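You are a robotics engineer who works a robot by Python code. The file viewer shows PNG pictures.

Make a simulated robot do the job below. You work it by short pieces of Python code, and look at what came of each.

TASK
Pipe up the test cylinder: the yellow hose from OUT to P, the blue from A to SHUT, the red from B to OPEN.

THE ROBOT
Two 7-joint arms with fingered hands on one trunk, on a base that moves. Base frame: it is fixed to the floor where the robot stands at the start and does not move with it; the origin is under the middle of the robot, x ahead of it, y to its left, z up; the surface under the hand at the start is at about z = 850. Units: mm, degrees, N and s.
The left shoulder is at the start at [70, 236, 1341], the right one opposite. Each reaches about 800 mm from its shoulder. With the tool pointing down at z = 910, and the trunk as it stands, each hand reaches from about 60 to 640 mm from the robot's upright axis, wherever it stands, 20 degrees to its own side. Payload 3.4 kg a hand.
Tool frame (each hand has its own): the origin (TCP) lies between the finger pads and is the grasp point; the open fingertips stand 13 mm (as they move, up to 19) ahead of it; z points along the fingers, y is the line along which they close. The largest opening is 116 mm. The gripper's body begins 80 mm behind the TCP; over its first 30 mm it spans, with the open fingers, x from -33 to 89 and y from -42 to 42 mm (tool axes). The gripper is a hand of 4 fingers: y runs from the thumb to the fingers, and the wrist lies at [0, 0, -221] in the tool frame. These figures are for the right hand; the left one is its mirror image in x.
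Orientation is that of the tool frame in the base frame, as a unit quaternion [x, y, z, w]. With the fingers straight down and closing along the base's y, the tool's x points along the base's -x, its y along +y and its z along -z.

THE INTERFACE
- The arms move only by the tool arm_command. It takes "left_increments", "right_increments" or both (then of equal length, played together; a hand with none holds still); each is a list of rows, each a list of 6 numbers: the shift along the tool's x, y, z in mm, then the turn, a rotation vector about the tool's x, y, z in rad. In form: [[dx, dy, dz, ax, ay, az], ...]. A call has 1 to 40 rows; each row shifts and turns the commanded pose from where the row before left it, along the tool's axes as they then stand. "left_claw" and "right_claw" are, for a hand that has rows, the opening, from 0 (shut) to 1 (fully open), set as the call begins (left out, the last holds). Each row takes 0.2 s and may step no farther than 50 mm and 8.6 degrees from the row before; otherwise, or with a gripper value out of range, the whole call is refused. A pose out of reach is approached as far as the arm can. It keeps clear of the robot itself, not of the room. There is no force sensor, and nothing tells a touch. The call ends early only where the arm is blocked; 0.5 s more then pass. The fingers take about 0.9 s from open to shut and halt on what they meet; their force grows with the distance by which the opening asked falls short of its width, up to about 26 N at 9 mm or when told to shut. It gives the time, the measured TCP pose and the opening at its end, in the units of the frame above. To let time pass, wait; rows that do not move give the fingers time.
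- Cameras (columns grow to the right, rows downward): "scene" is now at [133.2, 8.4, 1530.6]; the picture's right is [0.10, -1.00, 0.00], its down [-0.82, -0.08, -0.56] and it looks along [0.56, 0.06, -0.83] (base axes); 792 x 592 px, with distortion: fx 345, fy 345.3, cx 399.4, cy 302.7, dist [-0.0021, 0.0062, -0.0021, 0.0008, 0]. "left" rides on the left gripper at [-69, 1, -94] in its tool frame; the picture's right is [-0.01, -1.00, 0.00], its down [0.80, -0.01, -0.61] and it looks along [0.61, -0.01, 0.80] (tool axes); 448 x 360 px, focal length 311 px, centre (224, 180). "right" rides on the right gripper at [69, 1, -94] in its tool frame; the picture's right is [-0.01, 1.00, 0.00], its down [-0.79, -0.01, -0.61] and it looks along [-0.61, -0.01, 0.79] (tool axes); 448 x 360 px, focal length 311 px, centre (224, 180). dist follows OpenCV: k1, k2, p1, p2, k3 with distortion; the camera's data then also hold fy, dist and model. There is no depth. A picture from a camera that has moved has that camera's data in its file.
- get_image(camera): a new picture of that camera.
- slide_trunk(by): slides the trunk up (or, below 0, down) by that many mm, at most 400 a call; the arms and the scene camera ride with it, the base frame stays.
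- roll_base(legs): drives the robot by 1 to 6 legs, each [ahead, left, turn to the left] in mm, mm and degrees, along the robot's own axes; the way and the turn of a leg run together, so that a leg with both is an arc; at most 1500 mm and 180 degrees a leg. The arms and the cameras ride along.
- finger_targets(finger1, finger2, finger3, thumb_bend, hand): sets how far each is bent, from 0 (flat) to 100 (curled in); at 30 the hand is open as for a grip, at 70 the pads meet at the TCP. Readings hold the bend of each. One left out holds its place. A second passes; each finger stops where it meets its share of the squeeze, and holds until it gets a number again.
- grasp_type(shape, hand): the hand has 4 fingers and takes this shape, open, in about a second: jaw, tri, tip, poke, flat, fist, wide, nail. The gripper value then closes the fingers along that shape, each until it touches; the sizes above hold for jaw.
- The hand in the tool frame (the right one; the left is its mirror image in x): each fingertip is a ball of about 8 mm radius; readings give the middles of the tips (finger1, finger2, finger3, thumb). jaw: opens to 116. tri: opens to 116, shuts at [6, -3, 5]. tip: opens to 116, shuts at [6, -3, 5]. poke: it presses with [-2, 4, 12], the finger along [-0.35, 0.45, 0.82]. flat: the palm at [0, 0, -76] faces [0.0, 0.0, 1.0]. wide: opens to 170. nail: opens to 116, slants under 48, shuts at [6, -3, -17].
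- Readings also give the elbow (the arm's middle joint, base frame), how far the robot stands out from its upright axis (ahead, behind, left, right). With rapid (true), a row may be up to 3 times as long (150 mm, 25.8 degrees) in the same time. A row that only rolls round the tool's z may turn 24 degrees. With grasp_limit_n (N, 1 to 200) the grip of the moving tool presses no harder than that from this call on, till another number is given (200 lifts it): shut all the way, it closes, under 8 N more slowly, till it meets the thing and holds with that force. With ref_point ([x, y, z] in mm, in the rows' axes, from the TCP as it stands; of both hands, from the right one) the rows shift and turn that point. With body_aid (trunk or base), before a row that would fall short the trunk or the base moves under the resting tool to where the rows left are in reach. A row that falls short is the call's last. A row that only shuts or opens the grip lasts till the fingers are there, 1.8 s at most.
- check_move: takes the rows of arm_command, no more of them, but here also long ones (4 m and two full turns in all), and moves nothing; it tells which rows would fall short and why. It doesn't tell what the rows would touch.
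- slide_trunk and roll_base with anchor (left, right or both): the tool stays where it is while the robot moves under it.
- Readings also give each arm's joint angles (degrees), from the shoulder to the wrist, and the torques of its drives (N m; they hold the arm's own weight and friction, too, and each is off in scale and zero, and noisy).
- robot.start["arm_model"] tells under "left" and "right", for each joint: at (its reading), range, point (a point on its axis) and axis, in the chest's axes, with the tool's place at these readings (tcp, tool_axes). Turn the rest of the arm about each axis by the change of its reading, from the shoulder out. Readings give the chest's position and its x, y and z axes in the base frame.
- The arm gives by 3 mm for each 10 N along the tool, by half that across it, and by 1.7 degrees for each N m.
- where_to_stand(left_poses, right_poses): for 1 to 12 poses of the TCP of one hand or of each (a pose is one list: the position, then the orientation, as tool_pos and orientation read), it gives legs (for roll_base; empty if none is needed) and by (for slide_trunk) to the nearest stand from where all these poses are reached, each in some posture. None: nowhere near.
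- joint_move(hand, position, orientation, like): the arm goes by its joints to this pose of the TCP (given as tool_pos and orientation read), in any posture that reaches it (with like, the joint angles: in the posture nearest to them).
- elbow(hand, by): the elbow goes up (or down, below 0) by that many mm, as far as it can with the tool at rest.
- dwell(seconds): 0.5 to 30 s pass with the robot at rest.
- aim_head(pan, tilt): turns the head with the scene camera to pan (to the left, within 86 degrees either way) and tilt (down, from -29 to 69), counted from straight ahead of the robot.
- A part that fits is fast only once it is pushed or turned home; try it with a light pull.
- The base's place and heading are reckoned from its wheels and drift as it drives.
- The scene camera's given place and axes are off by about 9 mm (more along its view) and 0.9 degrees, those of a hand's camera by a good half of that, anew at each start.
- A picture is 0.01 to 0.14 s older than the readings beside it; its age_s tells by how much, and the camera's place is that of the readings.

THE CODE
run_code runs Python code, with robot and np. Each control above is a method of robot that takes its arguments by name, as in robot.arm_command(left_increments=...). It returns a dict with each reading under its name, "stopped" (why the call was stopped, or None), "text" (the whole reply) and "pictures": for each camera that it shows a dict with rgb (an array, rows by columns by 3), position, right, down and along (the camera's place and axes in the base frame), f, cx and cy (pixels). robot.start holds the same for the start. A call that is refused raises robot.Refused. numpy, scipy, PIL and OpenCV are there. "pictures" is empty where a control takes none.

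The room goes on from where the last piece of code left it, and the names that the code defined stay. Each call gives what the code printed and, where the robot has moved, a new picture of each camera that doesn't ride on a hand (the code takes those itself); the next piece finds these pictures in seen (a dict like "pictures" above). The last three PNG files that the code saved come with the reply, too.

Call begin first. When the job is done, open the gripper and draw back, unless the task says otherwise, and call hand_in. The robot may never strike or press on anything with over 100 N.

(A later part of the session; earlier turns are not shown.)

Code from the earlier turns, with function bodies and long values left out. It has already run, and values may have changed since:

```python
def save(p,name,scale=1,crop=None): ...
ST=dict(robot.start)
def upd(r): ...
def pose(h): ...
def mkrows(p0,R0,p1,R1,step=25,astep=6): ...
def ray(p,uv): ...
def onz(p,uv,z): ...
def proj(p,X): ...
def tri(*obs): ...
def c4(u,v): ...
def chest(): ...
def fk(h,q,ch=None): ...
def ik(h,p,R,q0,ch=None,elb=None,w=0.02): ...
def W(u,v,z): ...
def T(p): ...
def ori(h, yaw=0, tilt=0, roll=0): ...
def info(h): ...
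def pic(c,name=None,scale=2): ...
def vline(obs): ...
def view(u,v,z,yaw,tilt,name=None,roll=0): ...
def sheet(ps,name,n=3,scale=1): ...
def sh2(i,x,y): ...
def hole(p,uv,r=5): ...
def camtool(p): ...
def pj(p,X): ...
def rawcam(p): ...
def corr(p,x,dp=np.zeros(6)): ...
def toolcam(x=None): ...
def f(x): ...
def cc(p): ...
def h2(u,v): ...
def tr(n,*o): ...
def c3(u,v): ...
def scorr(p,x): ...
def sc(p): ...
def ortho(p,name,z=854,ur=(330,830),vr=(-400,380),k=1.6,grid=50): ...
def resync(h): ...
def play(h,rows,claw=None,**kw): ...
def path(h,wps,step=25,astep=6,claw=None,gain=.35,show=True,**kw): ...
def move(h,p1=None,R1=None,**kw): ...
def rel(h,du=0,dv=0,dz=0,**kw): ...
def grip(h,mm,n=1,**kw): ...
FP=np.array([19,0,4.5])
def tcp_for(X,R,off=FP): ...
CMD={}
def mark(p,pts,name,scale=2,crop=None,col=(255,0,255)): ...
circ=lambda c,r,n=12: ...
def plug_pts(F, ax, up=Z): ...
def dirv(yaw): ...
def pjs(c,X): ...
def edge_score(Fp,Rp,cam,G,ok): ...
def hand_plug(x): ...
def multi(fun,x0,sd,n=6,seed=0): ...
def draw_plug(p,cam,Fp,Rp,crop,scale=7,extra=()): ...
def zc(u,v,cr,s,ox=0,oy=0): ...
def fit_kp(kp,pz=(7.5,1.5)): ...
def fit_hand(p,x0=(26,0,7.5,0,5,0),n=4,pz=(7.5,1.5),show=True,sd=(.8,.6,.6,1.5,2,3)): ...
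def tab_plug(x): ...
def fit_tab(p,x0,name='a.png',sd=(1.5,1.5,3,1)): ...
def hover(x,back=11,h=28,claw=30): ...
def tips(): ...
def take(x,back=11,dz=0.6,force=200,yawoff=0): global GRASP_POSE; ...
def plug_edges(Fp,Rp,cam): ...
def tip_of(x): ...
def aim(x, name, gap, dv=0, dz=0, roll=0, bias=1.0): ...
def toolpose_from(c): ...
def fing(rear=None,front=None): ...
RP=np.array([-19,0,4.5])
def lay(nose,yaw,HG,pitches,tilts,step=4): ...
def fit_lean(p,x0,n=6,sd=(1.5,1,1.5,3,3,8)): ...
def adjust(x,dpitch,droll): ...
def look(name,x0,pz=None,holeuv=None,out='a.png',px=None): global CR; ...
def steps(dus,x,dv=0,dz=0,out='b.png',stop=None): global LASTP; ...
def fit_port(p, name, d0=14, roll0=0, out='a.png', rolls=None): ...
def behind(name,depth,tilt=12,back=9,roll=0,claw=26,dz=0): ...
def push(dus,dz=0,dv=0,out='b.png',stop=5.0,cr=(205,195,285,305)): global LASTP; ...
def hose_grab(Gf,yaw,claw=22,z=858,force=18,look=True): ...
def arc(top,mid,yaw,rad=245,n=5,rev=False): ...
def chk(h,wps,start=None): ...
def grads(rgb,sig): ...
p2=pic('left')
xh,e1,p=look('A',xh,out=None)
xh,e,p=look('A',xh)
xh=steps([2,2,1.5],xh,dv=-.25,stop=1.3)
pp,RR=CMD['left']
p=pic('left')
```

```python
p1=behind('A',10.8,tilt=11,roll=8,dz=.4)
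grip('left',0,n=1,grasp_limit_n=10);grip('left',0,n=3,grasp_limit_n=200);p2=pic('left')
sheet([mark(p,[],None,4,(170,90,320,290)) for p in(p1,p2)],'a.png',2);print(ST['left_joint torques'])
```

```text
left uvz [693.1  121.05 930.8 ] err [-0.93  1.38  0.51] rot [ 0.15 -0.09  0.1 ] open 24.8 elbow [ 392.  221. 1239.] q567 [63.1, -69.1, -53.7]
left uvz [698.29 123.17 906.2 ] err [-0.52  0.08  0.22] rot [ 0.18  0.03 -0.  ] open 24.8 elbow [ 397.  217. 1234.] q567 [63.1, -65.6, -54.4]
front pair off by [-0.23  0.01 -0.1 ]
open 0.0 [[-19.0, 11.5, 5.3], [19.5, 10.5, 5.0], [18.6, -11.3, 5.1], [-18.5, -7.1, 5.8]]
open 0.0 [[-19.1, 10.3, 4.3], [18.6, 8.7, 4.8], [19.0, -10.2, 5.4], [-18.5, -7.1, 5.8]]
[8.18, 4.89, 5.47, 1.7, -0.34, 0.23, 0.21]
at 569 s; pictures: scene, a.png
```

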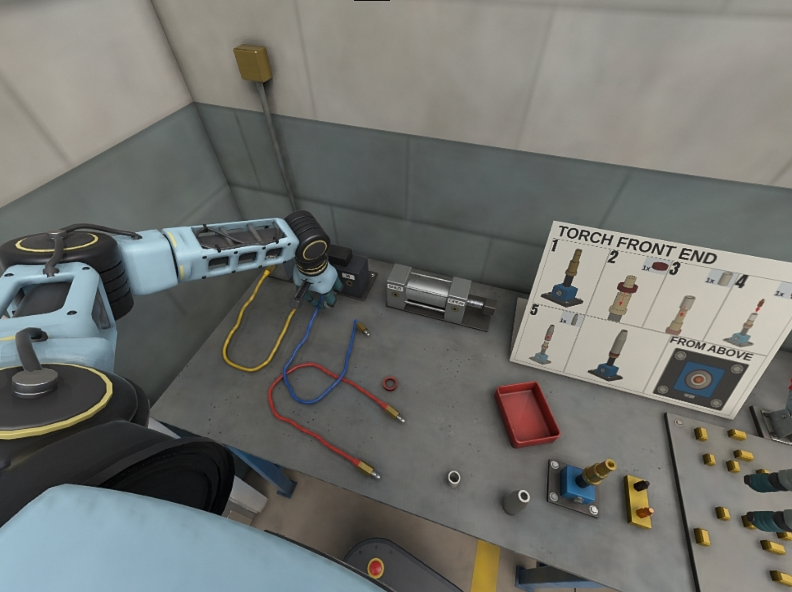

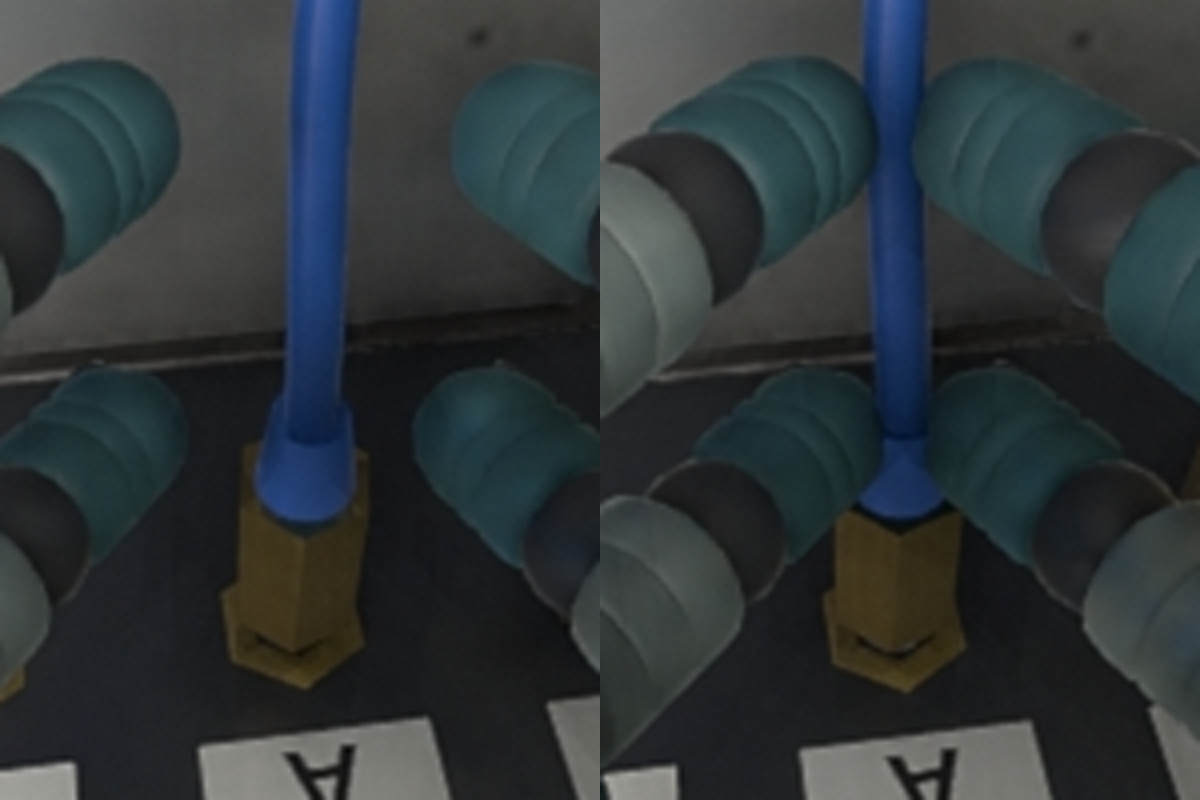

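```python
def push(dus,dz=0,dv=0,out='b.png',stop=21,cr=(205,195,285,305)):
    ims=[];global LASTP
    for du in dus:
        rel('left',du=du,dv=dv,dz=dz,step=1.5,show=False)
        p=pic('left');LASTP=p;tp,tR=toolpose_from(cc(p));tq=ST['left_joint torques']
        Fo=np.hypot((tq[4]+.25)/max(np.sin(np.radians(abs(ST['left_joint angles'][5]))),.5),tq[5]-.1)/.225*np.sign(tq[5]-.1)
        print('cmd',T(CMD['left'][0]),'tcp',T(tp),'F~%.0f'%Fo,'tq567',tq[4:],'front',tips()[1:3])
        ims.append(mark(p,[],None,4,cr))
        if abs(Fo)>stop: print('force stop');break
    sheet(ims,out,4)
push([2,2,2,2,2,2,2,2],dz=0.05)
```

```text
cmd [700.81 123.08 906.03] tcp [699.66 122.11 905.37] F~3 tq567 [-0.64, 0.73, 0.18] front [[18.6, 8.7, 4.8], [19.0, -10.2, 5.4]]
cmd [702.81 123.08 906.08] tcp [699.91 122.35 905.41] F~6 tq567 [-1.03, 1.24, 0.16] front [[18.6, 8.7, 4.8], [19.0, -10.2, 5.4]]
cmd [704.81 123.08 906.13] tcp [699.72 123.25 905.3 ] F~11 tq567 [-1.5, 2.04, 0.19] front [[18.6, 8.7, 4.8], [19.0, -10.2, 5.4]]
cmd [706.81 123.08 906.18] tcp [701.17 123.07 905.23] F~14 tq567 [-1.79, 2.64, 0.13] front [[18.6, 8.7, 4.8], [19.0, -10.2, 5.4]]
cmd [708.81 123.08 906.23] tcp [702.41 122.66 906.35] F~17 tq567 [-2.09, 3.26, 0.17] front [[18.6, 8.7, 4.8], [19.0, -10.2, 5.4]]
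cmd [710.81 123.08 906.28] tcp [705.77 122.14 906.2 ] F~14 tq567 [-1.72, 2.76, 0.17] front [[18.6, 8.7, 4.8], [19.0, -10.2, 5.4]]
cmd [712.81 123.08 906.33] tcp [706.   122.32 906.49] F~16 tq567 [-2.06, 3.1, 0.18] front [[18.6, 8.7, 4.8], [19.0, -10.2, 5.4]]
cmd [714.81 123.08 906.38] tcp [706.12 122.89 906.53] F~20 tq567 [-2.49, 3.88, 0.16] front [[18.6, 8.7, 4.8], [19.0, -10.2, 5.4]]
at 574 s; pictures: scene, b.png
```

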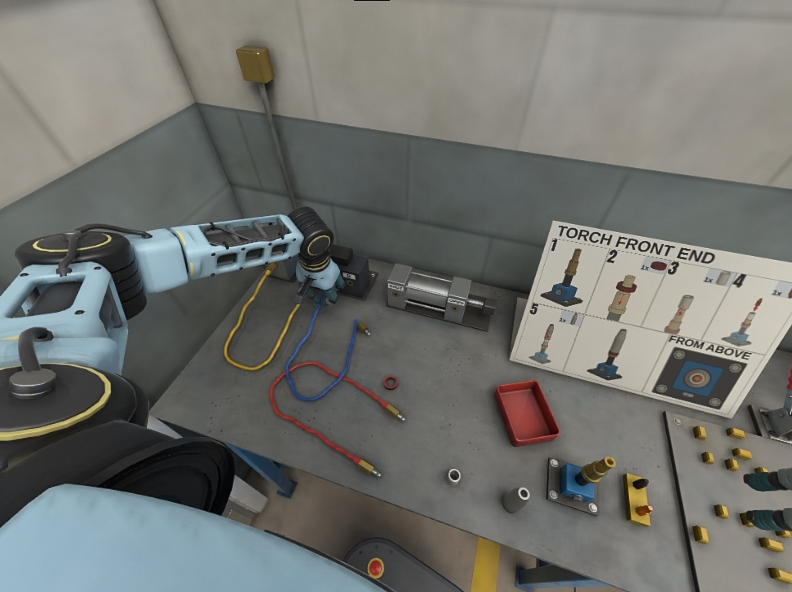

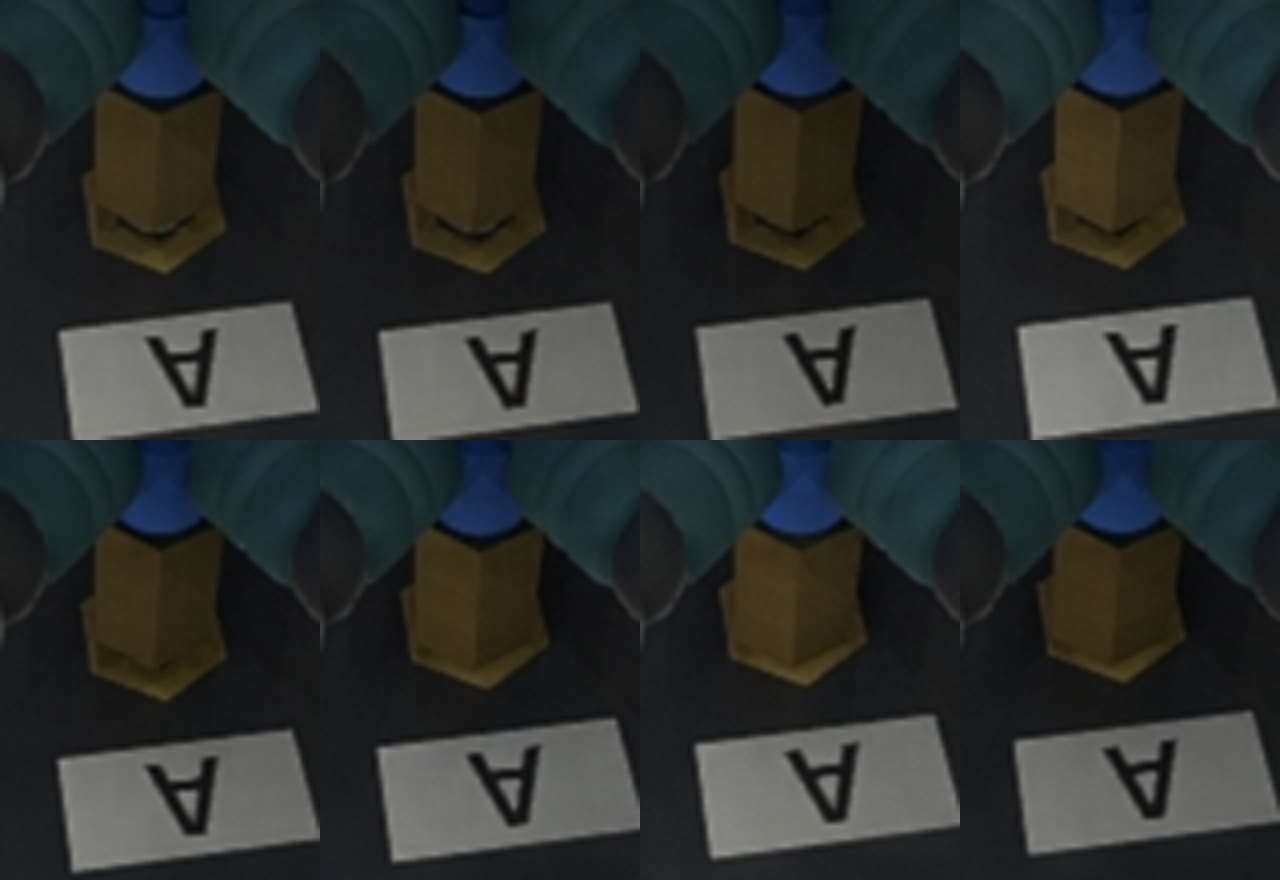

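```python
import inspect
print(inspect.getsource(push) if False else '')
push([-10,-3,-2,5])
p=pic('left','a.png')
```

```text
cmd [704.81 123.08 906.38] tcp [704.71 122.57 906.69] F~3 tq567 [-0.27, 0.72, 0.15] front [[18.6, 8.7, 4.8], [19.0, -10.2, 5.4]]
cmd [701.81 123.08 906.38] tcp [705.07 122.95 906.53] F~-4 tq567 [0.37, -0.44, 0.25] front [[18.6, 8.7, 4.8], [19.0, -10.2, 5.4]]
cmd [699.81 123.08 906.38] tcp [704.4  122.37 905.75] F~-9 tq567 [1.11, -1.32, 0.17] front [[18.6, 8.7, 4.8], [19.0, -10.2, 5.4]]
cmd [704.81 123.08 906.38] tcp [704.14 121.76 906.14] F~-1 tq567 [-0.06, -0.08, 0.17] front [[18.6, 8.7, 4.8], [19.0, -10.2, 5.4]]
at 578 s; pictures: scene, b.png, a.png
```

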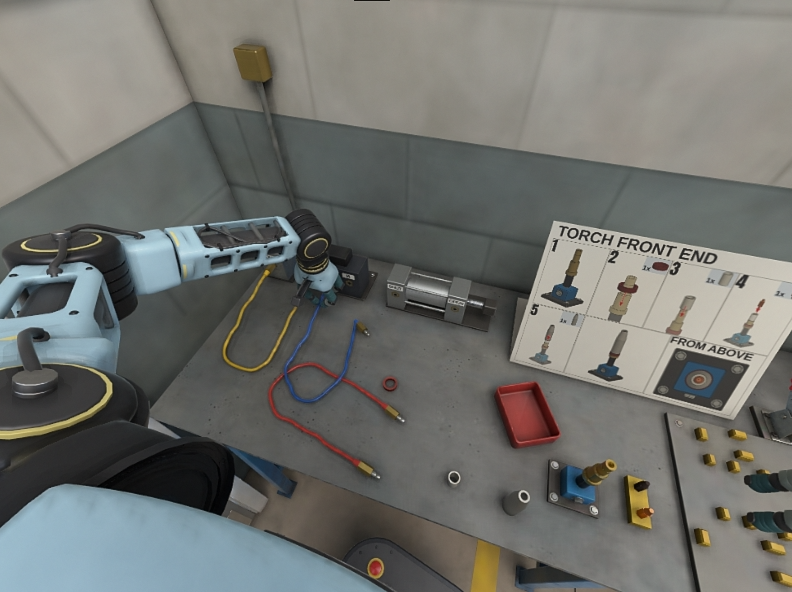

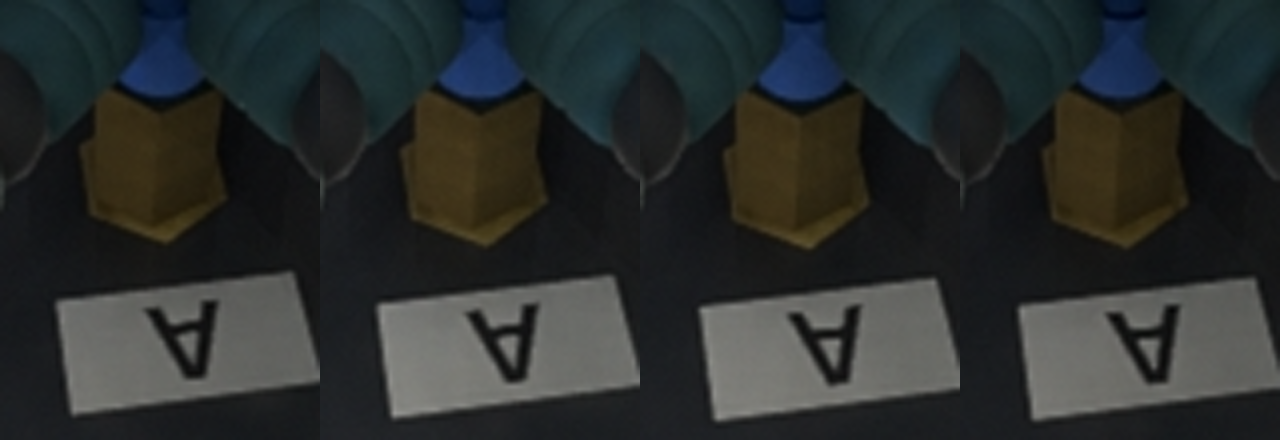

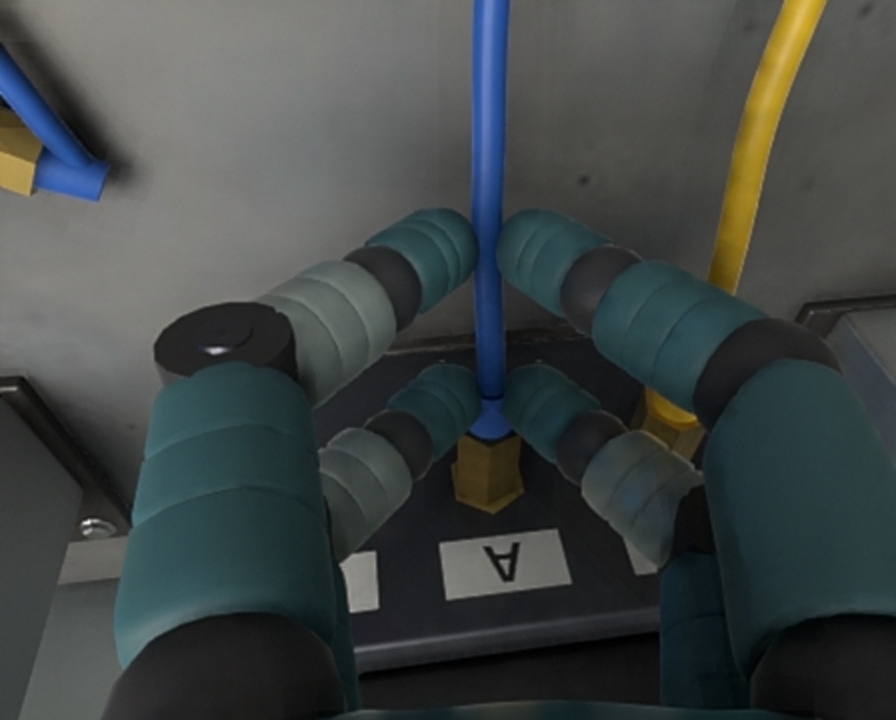

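```python
grip('left',30)
rel('left',du=-12,dz=40,step=8)
rel('left',du=-20,dz=60,step=20)
move('left',W(640,270,1060),ori('left',0,10))
S=pic('scene'); ortho(sc(S),'a.png')
```

```text
open 31.7 [[-18.9, 22.5, 4.0], [19.0, 23.0, 3.7], [19.3, -24.5, 3.9], [-17.5, -24.1, 4.8]]
left uvz [692.35 123.16 946.2 ] err [-0.46  0.08 -0.18] rot [ 0.04 -0.09  0.11] open 31.4 elbow [ 387.  227. 1248.] q567 [64.7, -70.4, -53.7]
left uvz [ 672.45  122.17 1007.  ] err [-0.36 -0.91  0.62] rot [ 0.04 -0.18 -0.03] open 31.4 elbow [ 365.  242. 1273.] q567 [68.5, -77.3, -52.7]
left uvz [ 640.56  271.71 1058.9 ] err [ 0.56  1.71 -1.1 ] rot [-0.06 -0.15 -0.25] open 31.4 elbow [ 301.  271. 1322.] q567 [93.8, -71.2, -85.1]
at 584 s; pictures: scene, a.png
```

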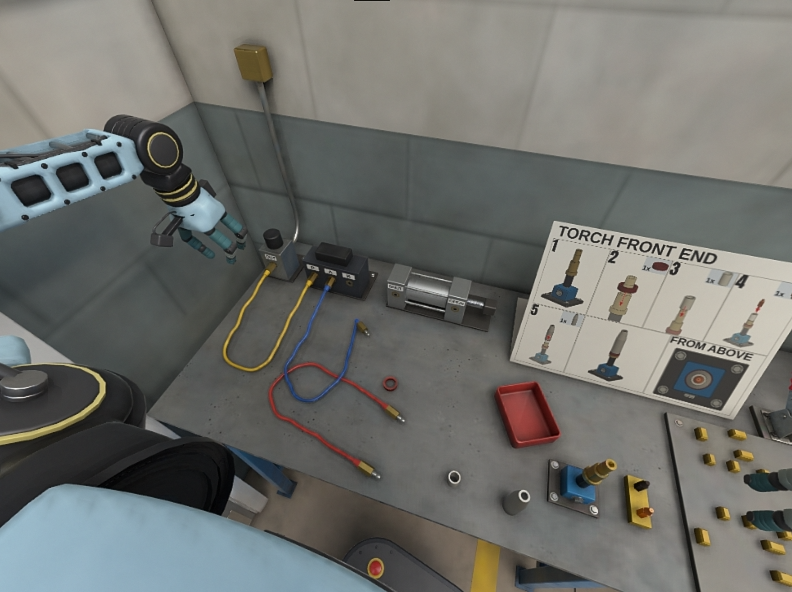

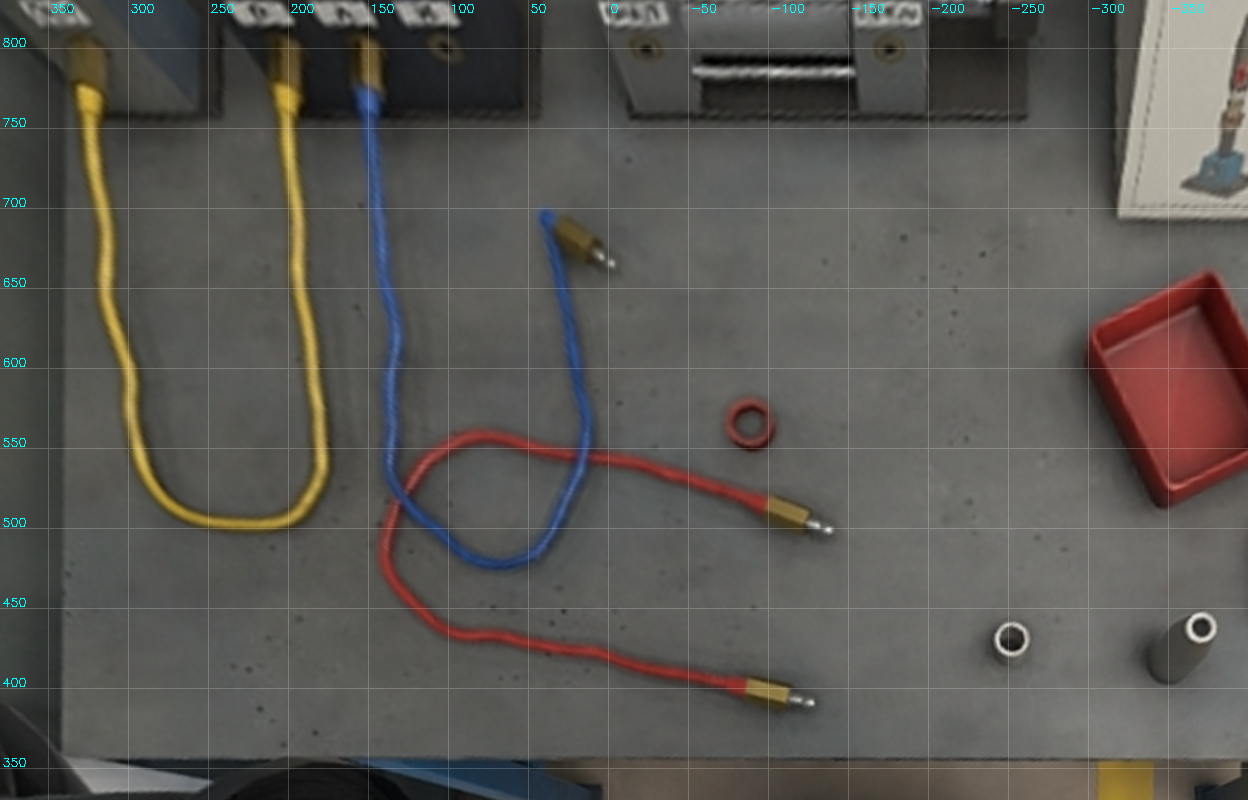

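```python
R=ori('left',10,1)
move('left',tcp_for(W(635,27,960),R),R,claw=30/116)
move('left',tcp_for(W(635,27,915),R),R)
p=pic('left','b.png'); ortho(cc(p),'a.png',z=854,ur=(540,760),vr=(-90,130),k=4,grid=20)
```

```text
left uvz [615.26  22.43 962.5 ] err [-0.96 -1.25 -1.67] rot [ 0.14 -0.17  0.15] open 31.4 elbow [ 391.  226. 1248.] q567 [73.6, -79.1, -31.7]
left uvz [616.24  22.73 919.1 ] err [ 0.03 -0.96 -0.07] rot [ 0.03 -0.05  0.02] open 31.4 elbow [ 392.  220. 1232.] q567 [70.1, -73.9, -32.1]
at 588 s; pictures: scene, b.png, a.png
```

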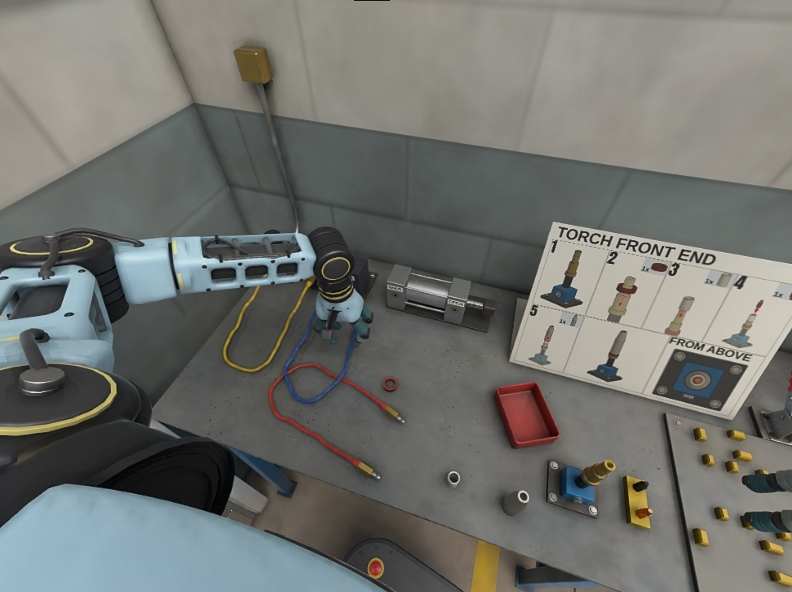

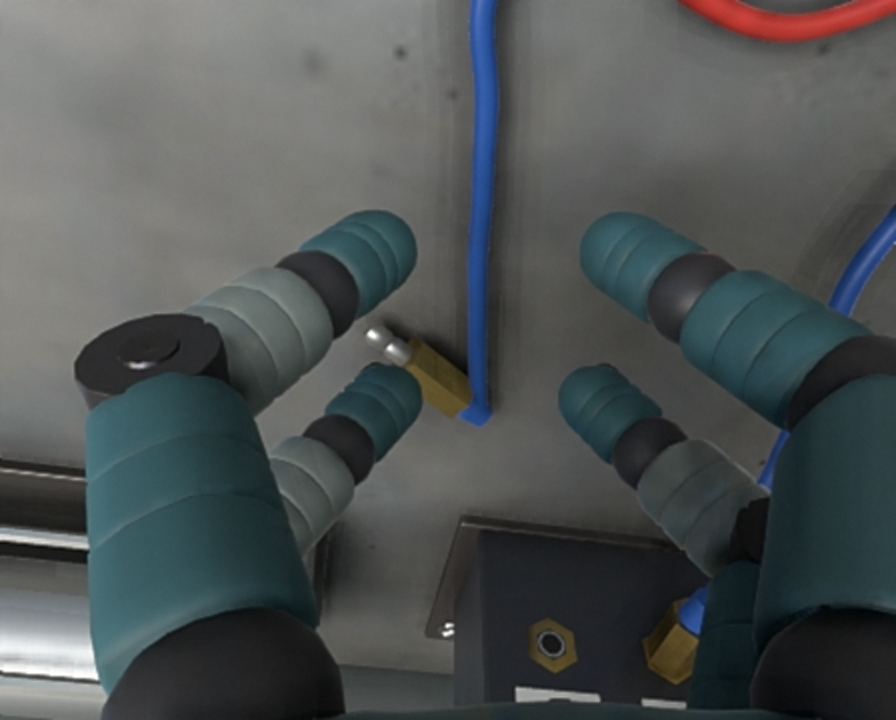

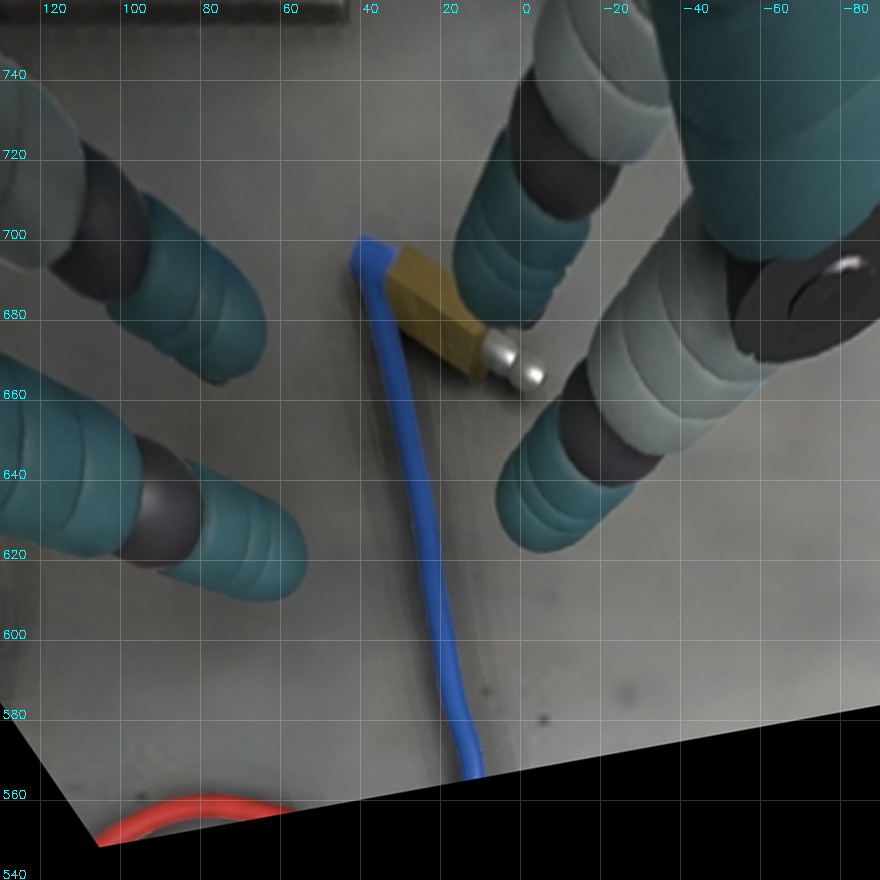

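```python
R=ori('left',9,0)
move('left',tcp_for(W(635,25.3,880),R),R,step=10,claw=24/116)
p0,p1=hose_grab((635,25.3),9)
sheet([p0['rgb'],p1['rgb']],'a.png') if False else None
from PIL import Image
Image.fromarray(np.hstack([p0['rgb'],p1['rgb']])).resize((1344,540)).save('a.png')
```

```text
left uvz [616.26  23.24 885.5 ] err [0.02 0.91 1.  ] rot [0.   0.11 0.1 ] open 23.7 elbow [ 399.  208. 1218.] q567 [69.1, -70.7, -34.9]
left uvz [616.38  21.98 863.8 ] err [ 0.15 -0.35  1.3 ] rot [ 0.11 -0.    0.1 ] open 22.4 elbow [ 404.  202. 1211.] q567 [68.8, -67.6, -34.8]
open 5.0 [[-18.4, 11.5, 3.3], [18.2, 10.8, 4.4], [18.8, -10.7, 4.8], [-17.4, -10.3, 5.2]]
open 0.0 [[-18.4, 11.1, 5.9], [19.3, 9.1, 5.8], [18.6, -9.1, 6.2], [-17.2, -7.2, 6.5]]
[[-18.4, 11.1, 5.9], [19.3, 9.1, 5.8], [18.6, -9.1, 6.2], [-17.2, -7.2, 6.5]]
at 595 s; pictures: scene, a.png
```

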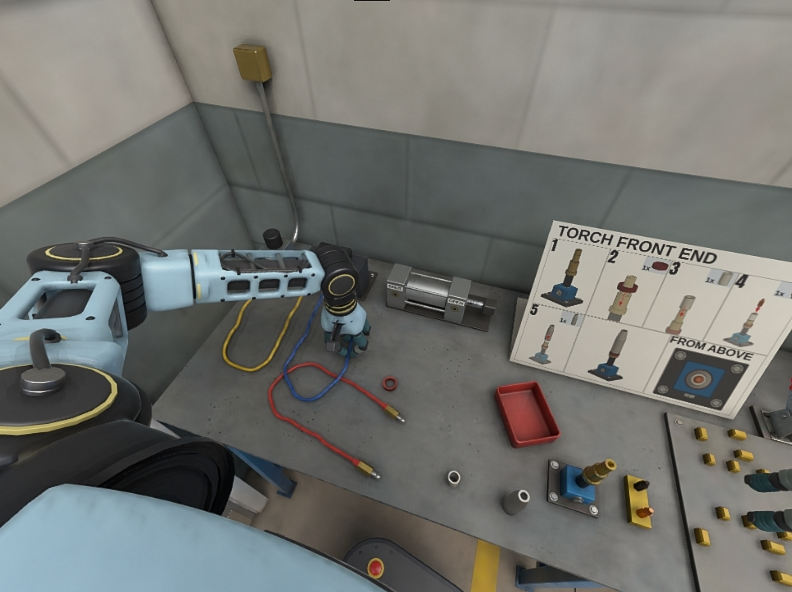

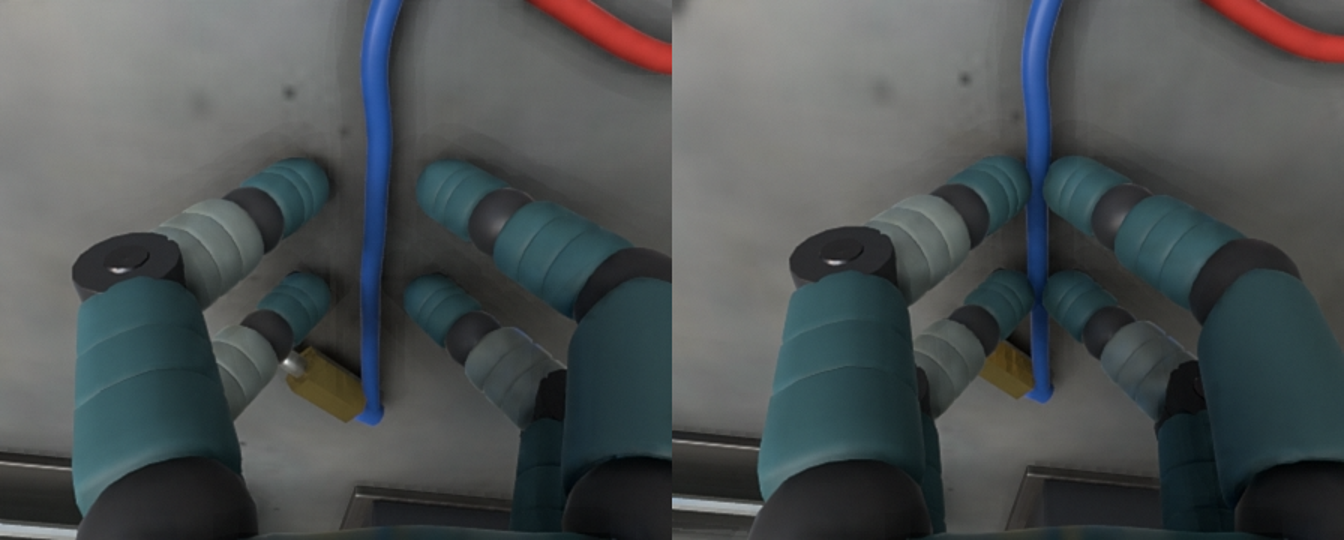

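```python
def two(ps,name='a.png',k=1.5):
    im=np.hstack([q['rgb'] for q in ps]);Image.fromarray(im).resize((int(im.shape[1]*k),int(im.shape[0]*k)),Image.BICUBIC).save(name)
rel('left',dz=35,step=6);p0=pic('left')
R=ori('left',0,0)
move('left',tcp_for(W(640,5,945),R),R,step=6,gain=0);p1=pic('left')
two([p0,p1]);print(tips())
S=pic('scene');Image.fromarray(S['rgb'][240:420,260:440]).resize((900,900),Image.BICUBIC).save('b.png')
```

```text
left uvz [616.24  21.8  910.  ] err [ 0.01 -0.52  0.5 ] rot [0.  0.  0.1] open 0.0 elbow [ 399.  215. 1228.] q567 [71.5, -73.1, -34.0]
left uvz [619.33   4.41 949.2 ] err [-1.67 -0.59 -0.3 ] rot [0.24 0.09 0.28] open 0.0 elbow [ 403.  210. 1234.] q567 [73.2, -79.4, -40.3]
[[-18.4, 11.1, 5.9], [19.3, 9.1, 5.8], [18.6, -9.1, 6.2], [-17.2, -7.2, 6.5]]
at 599 s; pictures: scene, a.png, b.png
```

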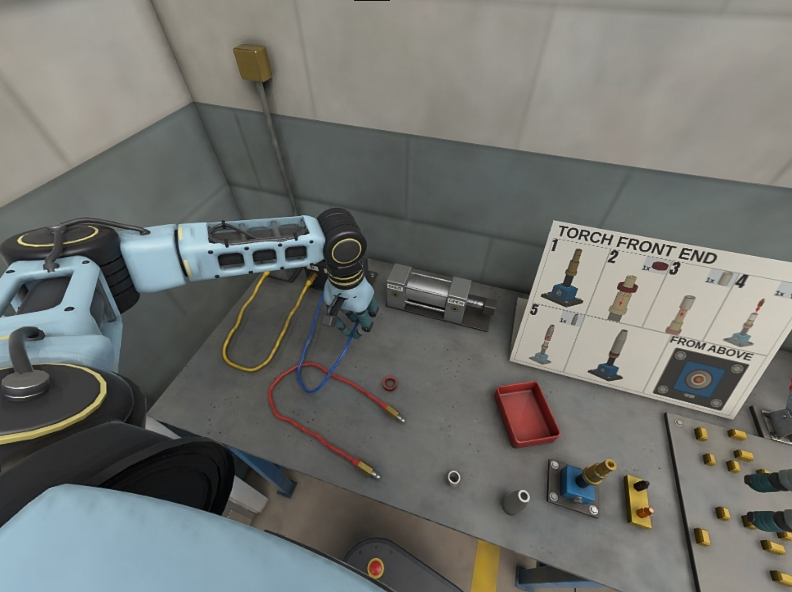

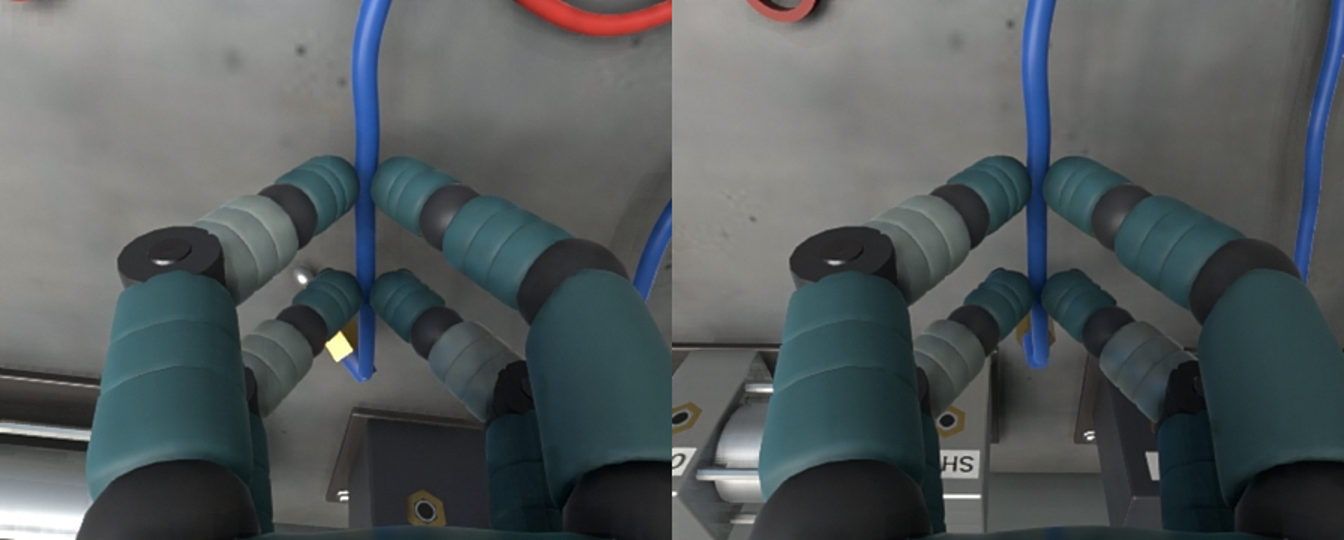

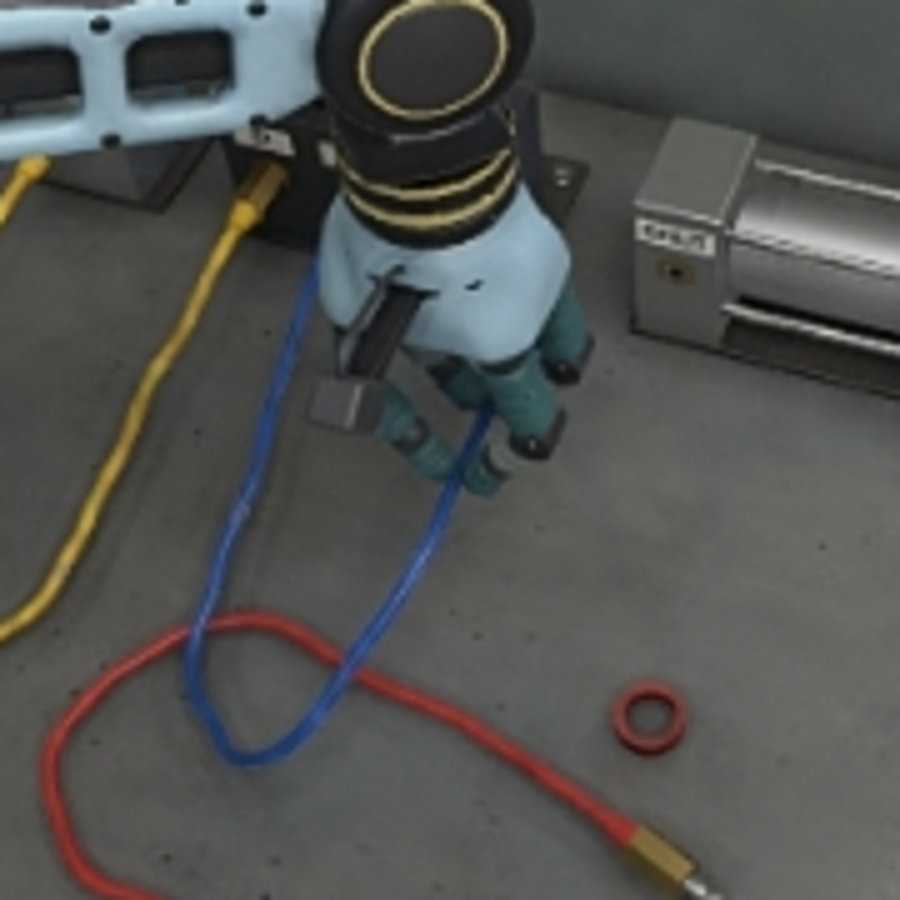

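```python
R=ori('left',0,0);ps=[]
def fp(u,v,z,R=None,**kw):
    R=CMD['left'][1] if R is None else R
    kw.setdefault('gain',0);kw.setdefault('step',5)
    return move('left',tcp_for(W(u,v,z),R),R,**kw)
fp(645,-5,925,R);ps.append(pic('left'))
fp(635,-5,908,R);ps.append(pic('left'))
fp(618,-5,897,R);ps.append(pic('left'))
two(ps,k=1.1)
```

```text
left uvz [625.33  -6.35 929.2 ] err [-0.67 -1.35 -0.3 ] rot [0.24 0.09 0.28] open 0.0 elbow [ 410.  203. 1224.] q567 [71.3, -77.9, -39.9]
left uvz [615.59  -5.92 912.7 ] err [-0.41 -0.92  0.2 ] rot [ 0.23 -0.03  0.28] open 0.0 elbow [ 408.  205. 1218.] q567 [69.6, -75.5, -38.8]
left uvz [598.97  -6.92 901.1 ] err [-0.03 -1.92 -0.4 ] rot [ 0.33 -0.15  0.16] open 0.0 elbow [ 404.  211. 1221.] q567 [67.9, -73.6, -36.8]
at 604 s; pictures: scene, a.png
```

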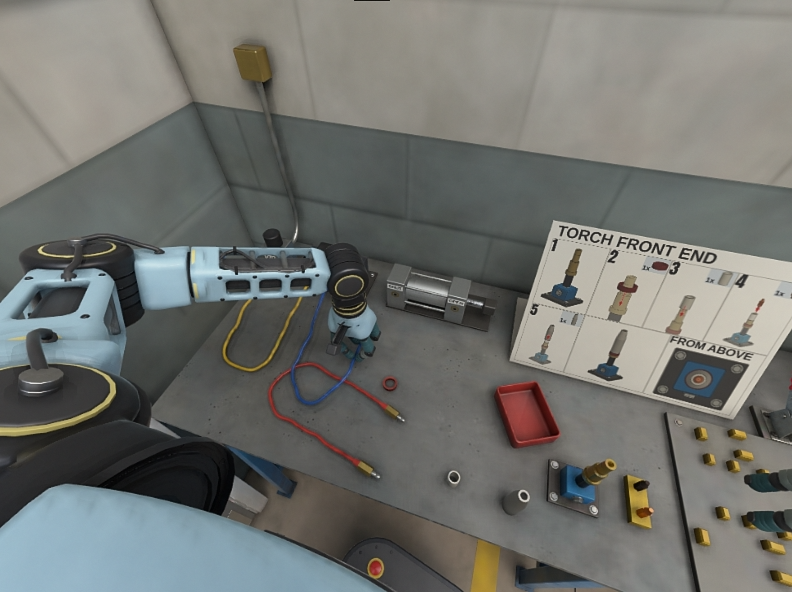

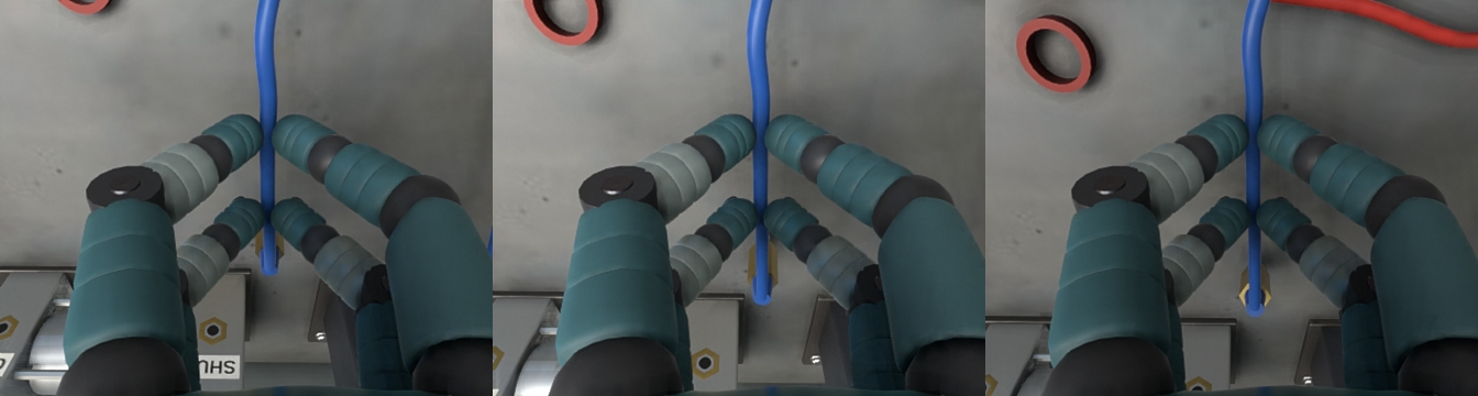

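```python
ps=[]
fp(600,-5,888,R);ps.append(pic('left'))
fp(588,-5,876,R);ps.append(pic('left'))
fp(582,-5,862,R);ps.append(pic('left'))
two(ps,k=1.1)
```

```text
left uvz [581.79  -6.78 892.6 ] err [ 0.79 -1.78  0.1 ] rot [ 0.23 -0.03  0.28] open 0.0 elbow [ 396.  213. 1218.] q567 [66.2, -72.1, -34.5]
left uvz [568.34  -6.44 881.2 ] err [-0.66 -1.44  0.7 ] rot [ 0.22 -0.14  0.16] open 0.0 elbow [ 391.  214. 1220.] q567 [64.3, -70.3, -32.9]
left uvz [565.26  -6.47 870.2 ] err [ 2.26 -1.47  3.7 ] rot [ 0.34 -0.04  0.16] open 0.0 elbow [ 389.  214. 1211.] q567 [63.0, -69.0, -32.6]
at 607 s; pictures: scene, a.png
```

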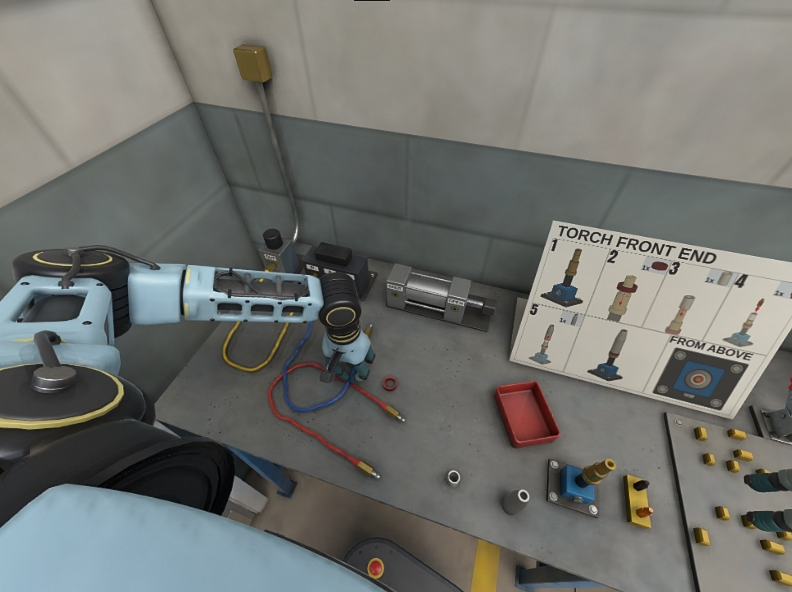

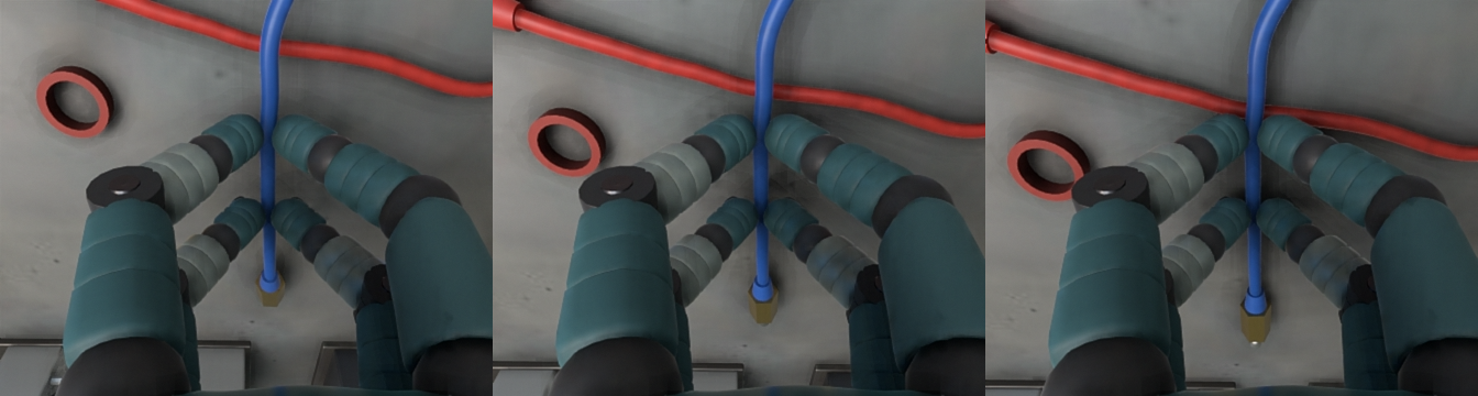

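```python
rel('left',dz=5,du=2,step=3)
grip('left',22)
rel('left',dz=25,step=6)
R=ori('left',0,0)
fp(655,-5,892,R,step=12,claw=30/116,gain=.35)
p=pic('left','b.png'); ortho(cc(p),'c.png',z=857,ur=(580,740),vr=(-85,75),k=5,grid=20)
```

```text
left uvz [564.15  -6.84 872.5 ] err [-0.85 -1.84  1.  ] rot [0.   0.   0.16] open 0.0 elbow [ 391.  215. 1212.] q567 [63.7, -69.0, -33.0]
open 23.9 [[-19.1, 19.0, 4.8], [19.0, 18.7, 4.0], [18.7, -18.6, 3.9], [-17.5, -20.0, 4.1]]
left uvz [564.51  -5.69 897.3 ] err [-0.49 -0.69  0.8 ] rot [0.   0.   0.16] open 23.7 elbow [ 386.  222. 1228.] q567 [65.6, -71.8, -32.6]
left uvz [636.92  -6.27 896.4 ] err [ 0.92 -1.27 -0.1 ] rot [-0.1   0.13  0.16] open 31.1 elbow [ 421.  191. 1212.] q567 [70.2, -73.9, -42.2]
at 613 s; pictures: scene, b.png, c.png
```

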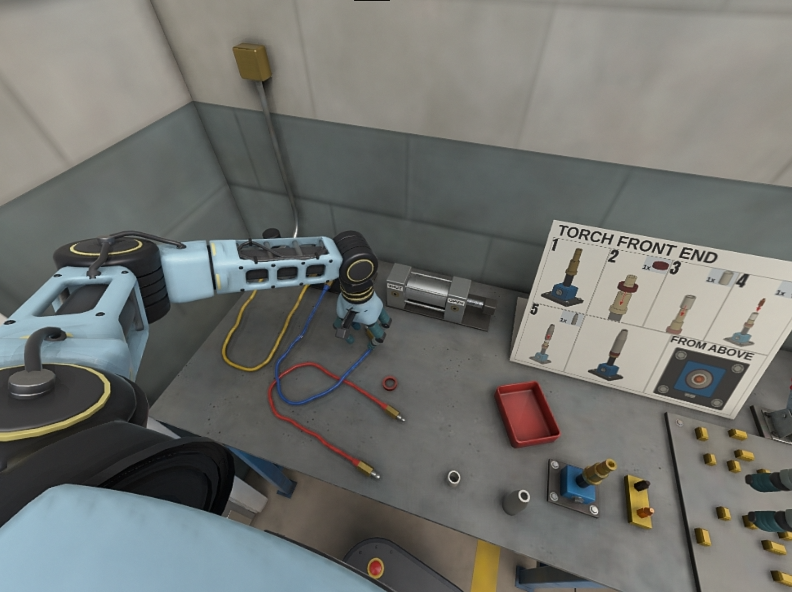

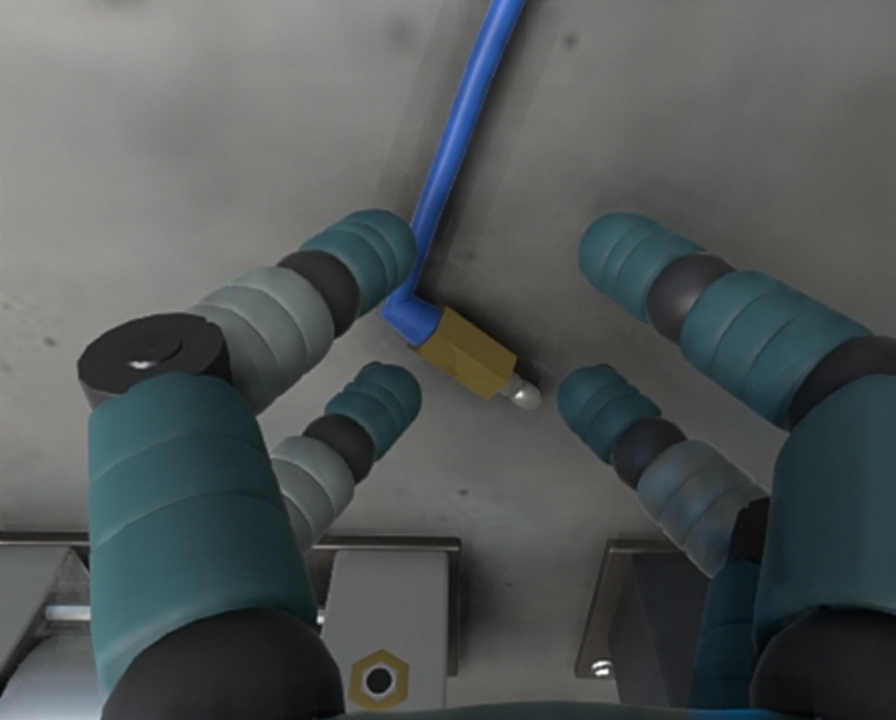

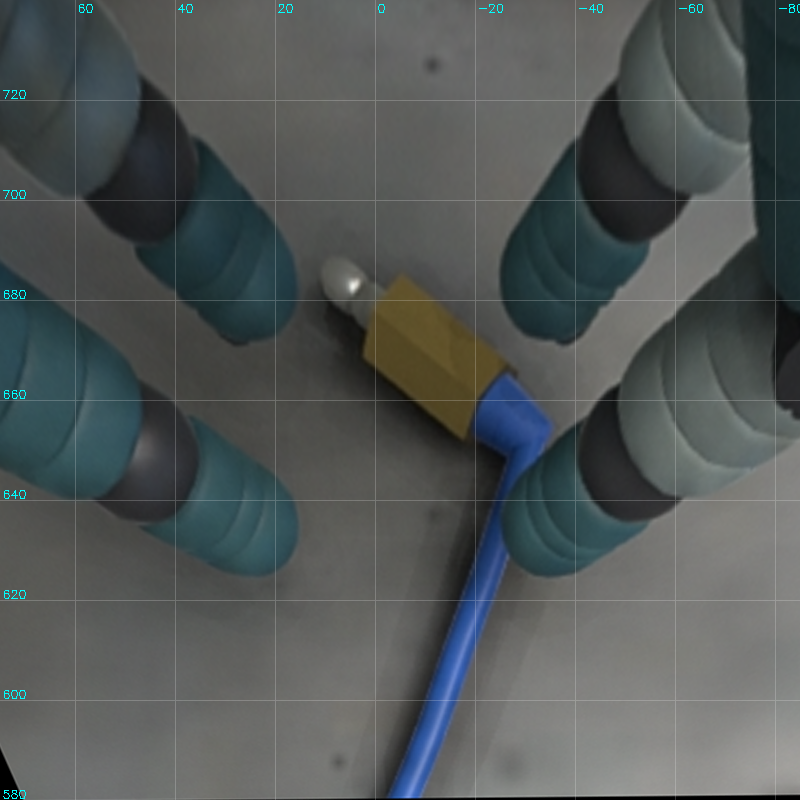

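```python
R=ori('left',-21,1)
G=W(651,-30.5,858.1)-20*dirv(-21)
move('left',tcp_for(G+[0,0,28],R,RP),R,step=10)
grip('left',24,grasp_limit_n=12)
fing(None,28);fing(None,28)
p=pic('left','b.png'); ortho(cc(p),'c.png',z=856,ur=(580,740),vr=(-105,55),k=5,grid=20)
print(T(G),RP,FP)
```

```text
left uvz [649.7  -31.67 891.7 ] err [-0.29 -1.55  0.77] rot [ 0.03 -0.16  0.16] open 31.1 elbow [ 435.  172. 1206.] q567 [68.7, -73.7, -61.7]
open 23.9 [[-19.4, 18.6, 4.4], [19.2, 19.6, 4.6], [19.1, -18.7, 3.3], [-18.8, -20.8, 4.9]]
bend [62.0, 44.0, 43.0, 62.0] [[-18.4, 19.8, 4.9], [19.5, 46.5, 5.5], [19.7, -46.3, 6.5], [-18.8, -20.8, 4.9]]
bend [62.0, 37.0, 34.0, 62.0] [[-18.4, 19.8, 4.9], [19.0, 56.2, 5.4], [18.5, -60.8, 5.7], [-18.8, -20.8, 4.9]]
[632.33 -23.33 858.1 ] [-19.    0.    4.5] [19.   0.   4.5]
at 618 s; pictures: scene, b.png, c.png
```

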